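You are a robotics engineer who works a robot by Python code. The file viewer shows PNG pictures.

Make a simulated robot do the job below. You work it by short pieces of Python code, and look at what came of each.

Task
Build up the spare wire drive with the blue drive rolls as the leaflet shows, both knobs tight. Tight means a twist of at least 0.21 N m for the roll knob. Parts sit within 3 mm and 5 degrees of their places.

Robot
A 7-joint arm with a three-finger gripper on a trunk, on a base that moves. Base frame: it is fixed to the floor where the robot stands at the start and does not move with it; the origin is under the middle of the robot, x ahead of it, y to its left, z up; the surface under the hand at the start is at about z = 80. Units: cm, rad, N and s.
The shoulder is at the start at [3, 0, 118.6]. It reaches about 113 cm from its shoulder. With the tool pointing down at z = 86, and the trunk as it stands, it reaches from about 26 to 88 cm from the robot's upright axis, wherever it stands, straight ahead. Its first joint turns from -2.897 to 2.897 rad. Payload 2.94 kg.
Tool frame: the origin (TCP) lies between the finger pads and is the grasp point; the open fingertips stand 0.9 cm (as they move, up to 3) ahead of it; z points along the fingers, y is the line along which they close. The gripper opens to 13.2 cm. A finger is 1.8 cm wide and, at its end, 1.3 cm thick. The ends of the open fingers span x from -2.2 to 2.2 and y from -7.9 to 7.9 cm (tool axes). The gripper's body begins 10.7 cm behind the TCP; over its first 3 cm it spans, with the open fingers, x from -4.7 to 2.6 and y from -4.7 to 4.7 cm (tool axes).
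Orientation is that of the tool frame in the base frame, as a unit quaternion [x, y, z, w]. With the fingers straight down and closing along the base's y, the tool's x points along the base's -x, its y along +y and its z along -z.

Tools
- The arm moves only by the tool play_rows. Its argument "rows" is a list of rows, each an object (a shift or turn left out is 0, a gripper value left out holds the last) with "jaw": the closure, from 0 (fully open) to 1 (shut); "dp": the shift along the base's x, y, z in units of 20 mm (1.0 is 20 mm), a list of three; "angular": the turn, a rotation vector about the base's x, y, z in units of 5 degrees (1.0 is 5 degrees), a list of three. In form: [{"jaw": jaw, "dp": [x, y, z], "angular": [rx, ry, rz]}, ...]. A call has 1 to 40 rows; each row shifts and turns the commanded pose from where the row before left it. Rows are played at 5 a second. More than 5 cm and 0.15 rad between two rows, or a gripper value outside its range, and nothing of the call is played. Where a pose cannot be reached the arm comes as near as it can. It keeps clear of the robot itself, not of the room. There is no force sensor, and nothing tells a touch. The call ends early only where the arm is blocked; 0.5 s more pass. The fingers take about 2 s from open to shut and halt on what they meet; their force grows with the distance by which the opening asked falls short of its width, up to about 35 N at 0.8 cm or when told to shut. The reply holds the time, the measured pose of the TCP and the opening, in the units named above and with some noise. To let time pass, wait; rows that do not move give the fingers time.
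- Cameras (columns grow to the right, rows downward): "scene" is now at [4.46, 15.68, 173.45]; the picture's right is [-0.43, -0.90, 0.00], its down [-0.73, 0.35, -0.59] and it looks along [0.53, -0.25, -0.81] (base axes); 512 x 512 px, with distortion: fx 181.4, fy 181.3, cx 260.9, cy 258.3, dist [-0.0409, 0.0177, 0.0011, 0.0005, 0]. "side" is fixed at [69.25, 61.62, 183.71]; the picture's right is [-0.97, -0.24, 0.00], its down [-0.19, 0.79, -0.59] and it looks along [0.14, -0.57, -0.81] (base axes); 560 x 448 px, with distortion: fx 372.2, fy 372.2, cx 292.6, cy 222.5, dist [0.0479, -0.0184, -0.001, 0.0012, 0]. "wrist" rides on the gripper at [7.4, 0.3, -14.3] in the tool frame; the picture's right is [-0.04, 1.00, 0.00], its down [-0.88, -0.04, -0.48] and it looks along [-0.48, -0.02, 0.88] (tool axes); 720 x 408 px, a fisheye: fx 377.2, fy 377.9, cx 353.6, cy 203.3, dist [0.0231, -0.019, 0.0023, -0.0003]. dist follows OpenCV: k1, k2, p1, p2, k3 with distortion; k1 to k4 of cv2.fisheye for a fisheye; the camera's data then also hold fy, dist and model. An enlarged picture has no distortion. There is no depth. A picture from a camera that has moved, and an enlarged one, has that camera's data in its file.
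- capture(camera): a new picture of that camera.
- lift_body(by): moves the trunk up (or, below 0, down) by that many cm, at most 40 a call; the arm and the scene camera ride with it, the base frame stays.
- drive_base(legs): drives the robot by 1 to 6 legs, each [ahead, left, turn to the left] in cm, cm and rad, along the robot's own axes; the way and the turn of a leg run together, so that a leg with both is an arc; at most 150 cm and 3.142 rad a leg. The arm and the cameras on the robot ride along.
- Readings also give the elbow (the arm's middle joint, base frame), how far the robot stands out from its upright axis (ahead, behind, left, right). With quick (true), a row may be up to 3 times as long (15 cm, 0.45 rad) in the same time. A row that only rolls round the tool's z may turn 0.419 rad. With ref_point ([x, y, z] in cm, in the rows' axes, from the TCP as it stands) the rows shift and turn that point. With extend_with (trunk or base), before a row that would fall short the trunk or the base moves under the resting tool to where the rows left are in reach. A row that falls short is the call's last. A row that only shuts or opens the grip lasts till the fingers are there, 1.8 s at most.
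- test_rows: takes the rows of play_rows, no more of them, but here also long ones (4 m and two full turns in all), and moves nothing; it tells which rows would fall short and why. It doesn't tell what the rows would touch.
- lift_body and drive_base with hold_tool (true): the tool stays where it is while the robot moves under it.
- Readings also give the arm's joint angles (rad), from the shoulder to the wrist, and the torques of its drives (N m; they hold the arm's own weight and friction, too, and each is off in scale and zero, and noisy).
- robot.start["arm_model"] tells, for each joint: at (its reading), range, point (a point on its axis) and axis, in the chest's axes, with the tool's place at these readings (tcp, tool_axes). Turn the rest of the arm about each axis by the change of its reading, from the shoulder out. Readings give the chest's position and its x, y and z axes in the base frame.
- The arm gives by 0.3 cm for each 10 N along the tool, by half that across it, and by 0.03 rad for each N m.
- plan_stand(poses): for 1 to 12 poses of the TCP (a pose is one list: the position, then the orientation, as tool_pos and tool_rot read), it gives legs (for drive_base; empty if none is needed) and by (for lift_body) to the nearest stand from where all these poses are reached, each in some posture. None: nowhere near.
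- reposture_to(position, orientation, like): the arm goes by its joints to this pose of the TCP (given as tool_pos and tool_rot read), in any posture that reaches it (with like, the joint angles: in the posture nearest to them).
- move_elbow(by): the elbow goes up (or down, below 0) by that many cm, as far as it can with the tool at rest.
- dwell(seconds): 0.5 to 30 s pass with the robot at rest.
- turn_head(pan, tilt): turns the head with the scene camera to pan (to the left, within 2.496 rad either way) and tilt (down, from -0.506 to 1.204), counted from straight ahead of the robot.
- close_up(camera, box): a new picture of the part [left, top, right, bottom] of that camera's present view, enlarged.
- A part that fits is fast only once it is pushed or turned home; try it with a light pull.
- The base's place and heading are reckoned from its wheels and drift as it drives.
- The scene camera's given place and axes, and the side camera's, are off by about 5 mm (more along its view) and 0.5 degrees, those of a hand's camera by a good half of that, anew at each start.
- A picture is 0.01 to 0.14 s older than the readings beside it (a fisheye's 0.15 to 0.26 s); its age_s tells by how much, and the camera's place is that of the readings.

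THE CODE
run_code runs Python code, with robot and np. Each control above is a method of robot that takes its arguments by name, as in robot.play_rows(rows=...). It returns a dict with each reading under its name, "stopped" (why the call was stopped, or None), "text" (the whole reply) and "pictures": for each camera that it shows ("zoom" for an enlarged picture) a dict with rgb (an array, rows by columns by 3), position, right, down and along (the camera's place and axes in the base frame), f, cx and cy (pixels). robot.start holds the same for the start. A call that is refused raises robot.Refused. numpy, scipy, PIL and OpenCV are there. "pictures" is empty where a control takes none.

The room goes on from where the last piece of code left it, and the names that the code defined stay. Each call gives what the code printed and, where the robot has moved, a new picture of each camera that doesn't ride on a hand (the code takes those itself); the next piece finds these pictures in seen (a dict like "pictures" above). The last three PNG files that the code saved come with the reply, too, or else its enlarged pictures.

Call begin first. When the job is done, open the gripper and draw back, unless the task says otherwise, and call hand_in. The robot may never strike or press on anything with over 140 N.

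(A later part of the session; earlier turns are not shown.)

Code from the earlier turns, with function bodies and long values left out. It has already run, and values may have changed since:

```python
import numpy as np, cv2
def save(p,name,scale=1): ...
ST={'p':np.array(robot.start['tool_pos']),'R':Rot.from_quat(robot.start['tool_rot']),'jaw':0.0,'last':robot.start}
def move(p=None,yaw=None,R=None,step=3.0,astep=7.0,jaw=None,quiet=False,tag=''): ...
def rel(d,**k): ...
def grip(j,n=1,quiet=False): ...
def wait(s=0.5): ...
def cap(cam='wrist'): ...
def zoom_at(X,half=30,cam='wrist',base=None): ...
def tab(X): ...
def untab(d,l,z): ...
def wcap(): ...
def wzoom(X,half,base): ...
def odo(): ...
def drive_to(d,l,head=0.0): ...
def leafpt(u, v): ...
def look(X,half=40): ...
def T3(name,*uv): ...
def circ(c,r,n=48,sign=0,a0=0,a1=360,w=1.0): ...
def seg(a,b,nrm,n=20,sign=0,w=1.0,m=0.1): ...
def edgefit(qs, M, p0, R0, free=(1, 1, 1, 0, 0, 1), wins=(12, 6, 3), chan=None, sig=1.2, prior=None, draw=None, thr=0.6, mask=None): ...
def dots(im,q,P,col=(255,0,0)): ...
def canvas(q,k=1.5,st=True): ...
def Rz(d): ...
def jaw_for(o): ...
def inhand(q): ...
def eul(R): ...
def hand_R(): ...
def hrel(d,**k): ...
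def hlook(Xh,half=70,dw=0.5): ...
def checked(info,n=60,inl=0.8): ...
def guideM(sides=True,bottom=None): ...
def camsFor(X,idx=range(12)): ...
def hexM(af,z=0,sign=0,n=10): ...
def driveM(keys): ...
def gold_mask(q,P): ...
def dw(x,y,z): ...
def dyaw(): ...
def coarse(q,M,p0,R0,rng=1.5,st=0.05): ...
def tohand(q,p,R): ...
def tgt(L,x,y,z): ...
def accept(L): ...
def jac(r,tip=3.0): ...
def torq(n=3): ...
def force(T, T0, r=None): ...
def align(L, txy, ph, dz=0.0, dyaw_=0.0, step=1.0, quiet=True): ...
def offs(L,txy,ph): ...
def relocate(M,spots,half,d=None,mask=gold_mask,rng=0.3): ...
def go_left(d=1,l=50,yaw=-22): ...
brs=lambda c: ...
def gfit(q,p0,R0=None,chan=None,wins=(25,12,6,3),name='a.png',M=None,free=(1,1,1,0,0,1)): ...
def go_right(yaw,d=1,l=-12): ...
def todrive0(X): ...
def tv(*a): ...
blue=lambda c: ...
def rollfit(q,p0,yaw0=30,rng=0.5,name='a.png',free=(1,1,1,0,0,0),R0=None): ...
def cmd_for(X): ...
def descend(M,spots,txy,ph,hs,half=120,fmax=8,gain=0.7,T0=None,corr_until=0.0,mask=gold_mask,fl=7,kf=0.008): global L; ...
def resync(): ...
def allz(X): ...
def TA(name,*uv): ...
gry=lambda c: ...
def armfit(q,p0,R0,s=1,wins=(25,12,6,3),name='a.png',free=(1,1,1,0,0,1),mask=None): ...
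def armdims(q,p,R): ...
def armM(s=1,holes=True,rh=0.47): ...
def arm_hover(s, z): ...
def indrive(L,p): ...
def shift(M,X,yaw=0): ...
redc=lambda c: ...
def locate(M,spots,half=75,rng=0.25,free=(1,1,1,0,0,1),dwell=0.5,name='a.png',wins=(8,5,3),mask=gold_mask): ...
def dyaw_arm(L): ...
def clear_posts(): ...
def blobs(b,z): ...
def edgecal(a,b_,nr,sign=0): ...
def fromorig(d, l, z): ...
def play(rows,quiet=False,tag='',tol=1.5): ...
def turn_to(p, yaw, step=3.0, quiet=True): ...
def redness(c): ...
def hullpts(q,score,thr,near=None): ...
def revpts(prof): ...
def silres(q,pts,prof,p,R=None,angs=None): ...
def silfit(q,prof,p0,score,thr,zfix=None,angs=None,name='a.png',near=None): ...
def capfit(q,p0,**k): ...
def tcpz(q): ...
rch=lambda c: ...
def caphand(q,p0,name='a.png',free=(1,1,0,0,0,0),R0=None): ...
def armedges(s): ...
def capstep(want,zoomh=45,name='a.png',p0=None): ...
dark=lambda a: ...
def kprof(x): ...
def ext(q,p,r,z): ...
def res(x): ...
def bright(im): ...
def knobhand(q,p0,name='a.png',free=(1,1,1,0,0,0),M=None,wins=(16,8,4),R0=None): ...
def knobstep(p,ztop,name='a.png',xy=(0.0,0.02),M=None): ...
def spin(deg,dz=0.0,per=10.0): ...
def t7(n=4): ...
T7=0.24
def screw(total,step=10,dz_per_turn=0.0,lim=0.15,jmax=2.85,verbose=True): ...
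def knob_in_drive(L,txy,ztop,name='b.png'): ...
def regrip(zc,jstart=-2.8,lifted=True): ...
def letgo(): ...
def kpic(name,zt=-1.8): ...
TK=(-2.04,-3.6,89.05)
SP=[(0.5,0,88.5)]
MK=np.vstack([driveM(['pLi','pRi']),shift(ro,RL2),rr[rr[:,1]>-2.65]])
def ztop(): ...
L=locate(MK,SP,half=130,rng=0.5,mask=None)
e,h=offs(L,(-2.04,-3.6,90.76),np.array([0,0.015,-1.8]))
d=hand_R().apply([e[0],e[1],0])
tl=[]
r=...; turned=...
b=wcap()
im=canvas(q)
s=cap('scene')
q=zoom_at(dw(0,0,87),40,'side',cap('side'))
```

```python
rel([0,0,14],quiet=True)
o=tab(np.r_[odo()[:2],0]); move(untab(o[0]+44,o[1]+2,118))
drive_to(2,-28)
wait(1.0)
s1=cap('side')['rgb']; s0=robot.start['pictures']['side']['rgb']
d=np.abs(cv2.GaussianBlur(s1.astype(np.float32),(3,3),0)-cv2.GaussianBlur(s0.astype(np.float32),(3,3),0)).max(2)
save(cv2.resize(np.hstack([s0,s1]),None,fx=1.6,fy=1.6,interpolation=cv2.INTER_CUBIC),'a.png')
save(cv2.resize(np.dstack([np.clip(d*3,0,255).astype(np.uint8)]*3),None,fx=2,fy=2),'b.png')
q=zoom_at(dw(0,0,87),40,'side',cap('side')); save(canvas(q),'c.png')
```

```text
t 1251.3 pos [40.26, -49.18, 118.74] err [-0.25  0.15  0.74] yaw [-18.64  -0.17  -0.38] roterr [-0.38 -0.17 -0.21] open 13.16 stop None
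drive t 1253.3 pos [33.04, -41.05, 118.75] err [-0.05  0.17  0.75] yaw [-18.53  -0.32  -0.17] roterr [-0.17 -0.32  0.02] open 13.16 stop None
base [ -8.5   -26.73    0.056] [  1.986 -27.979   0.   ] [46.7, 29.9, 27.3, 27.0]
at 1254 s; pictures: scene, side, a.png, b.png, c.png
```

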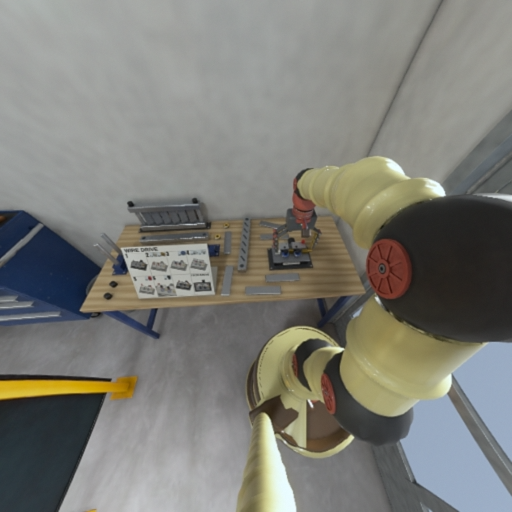

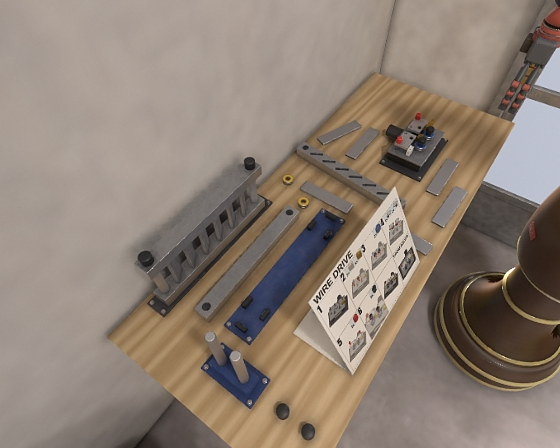

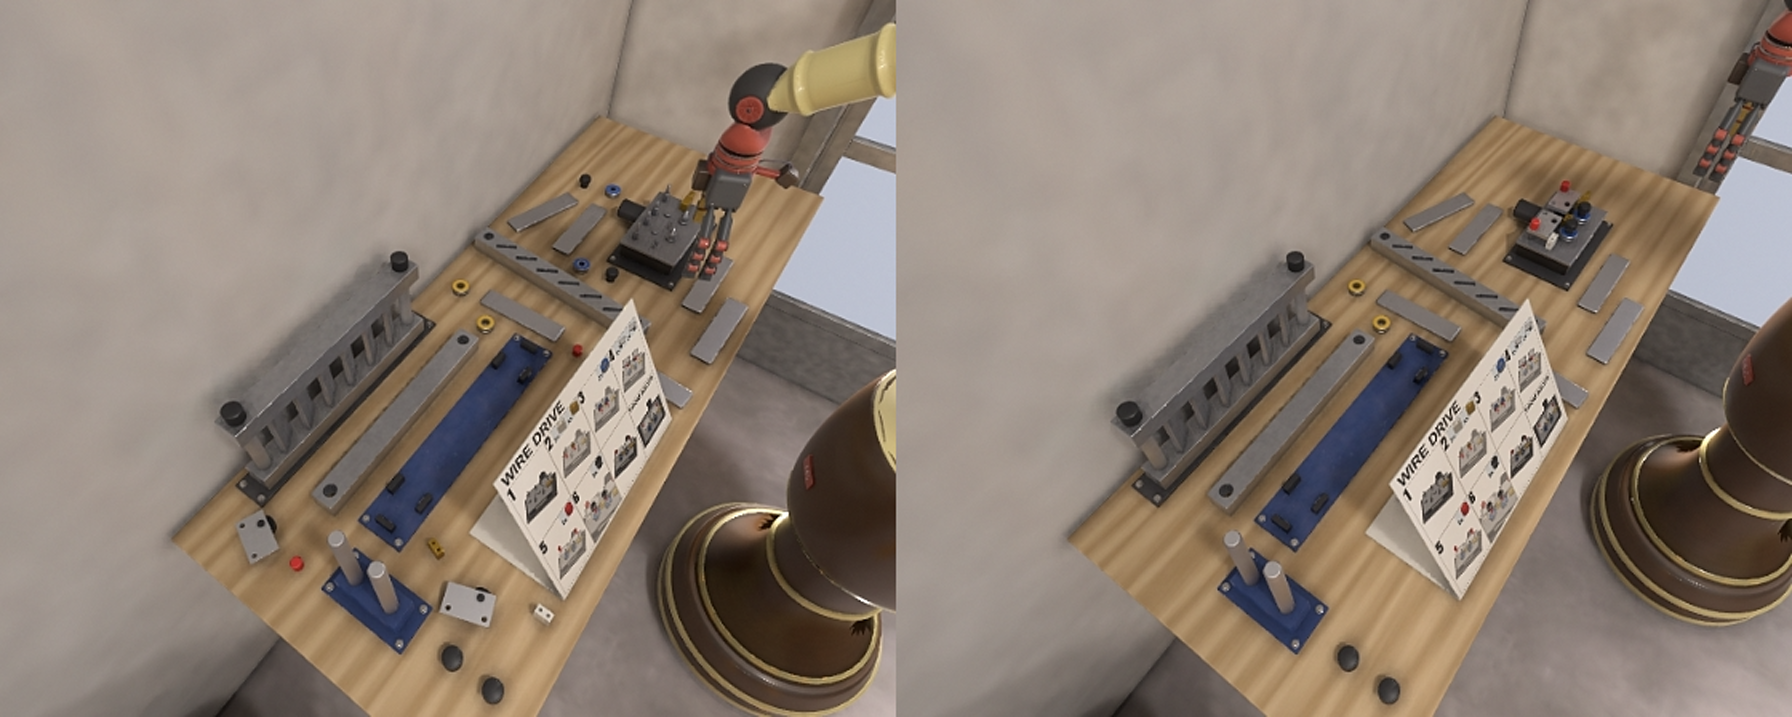

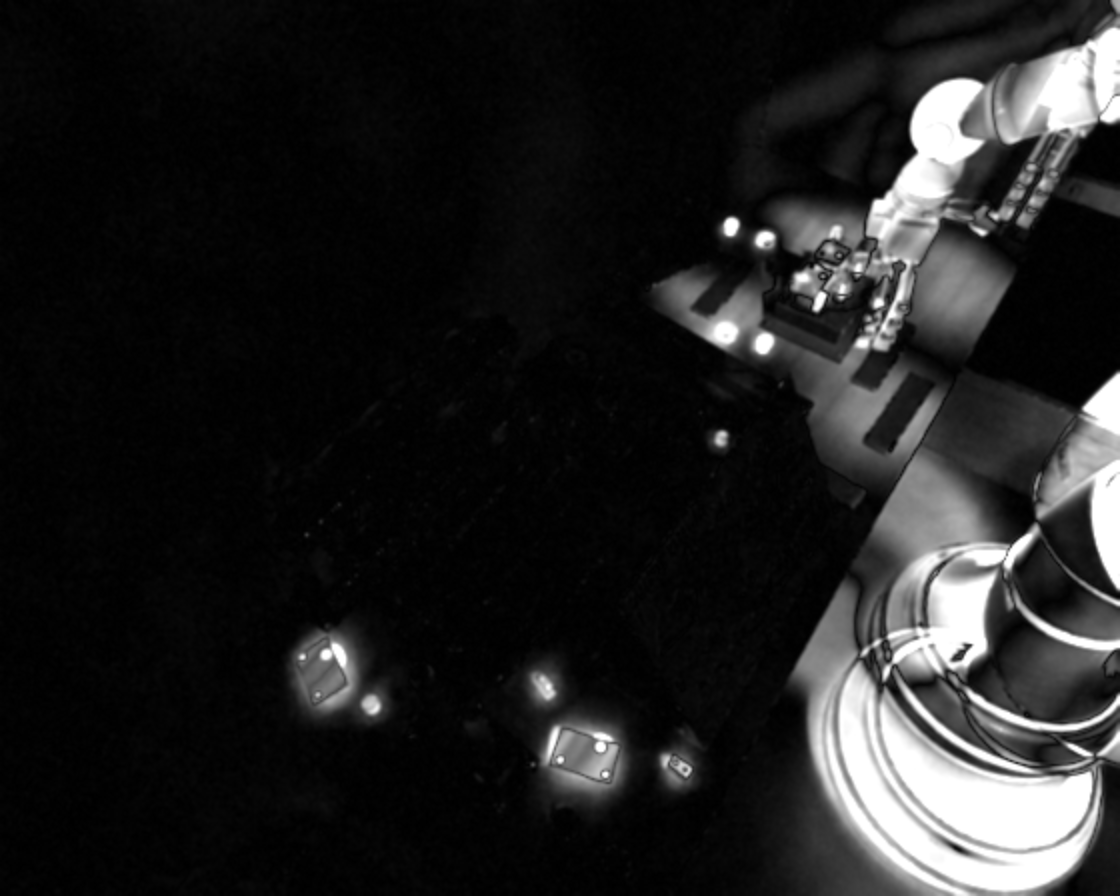

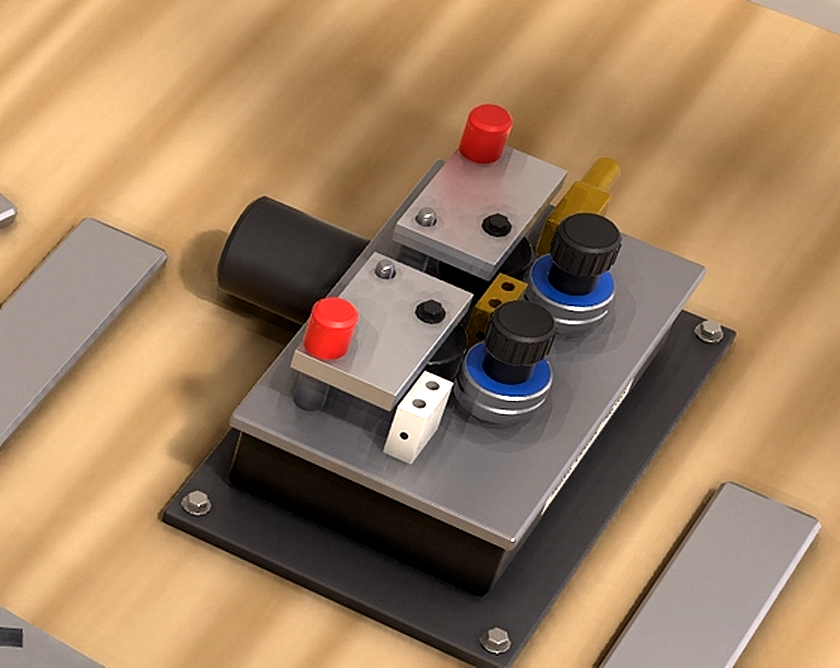

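Request:
hand_in()

```text
Handed in.
```

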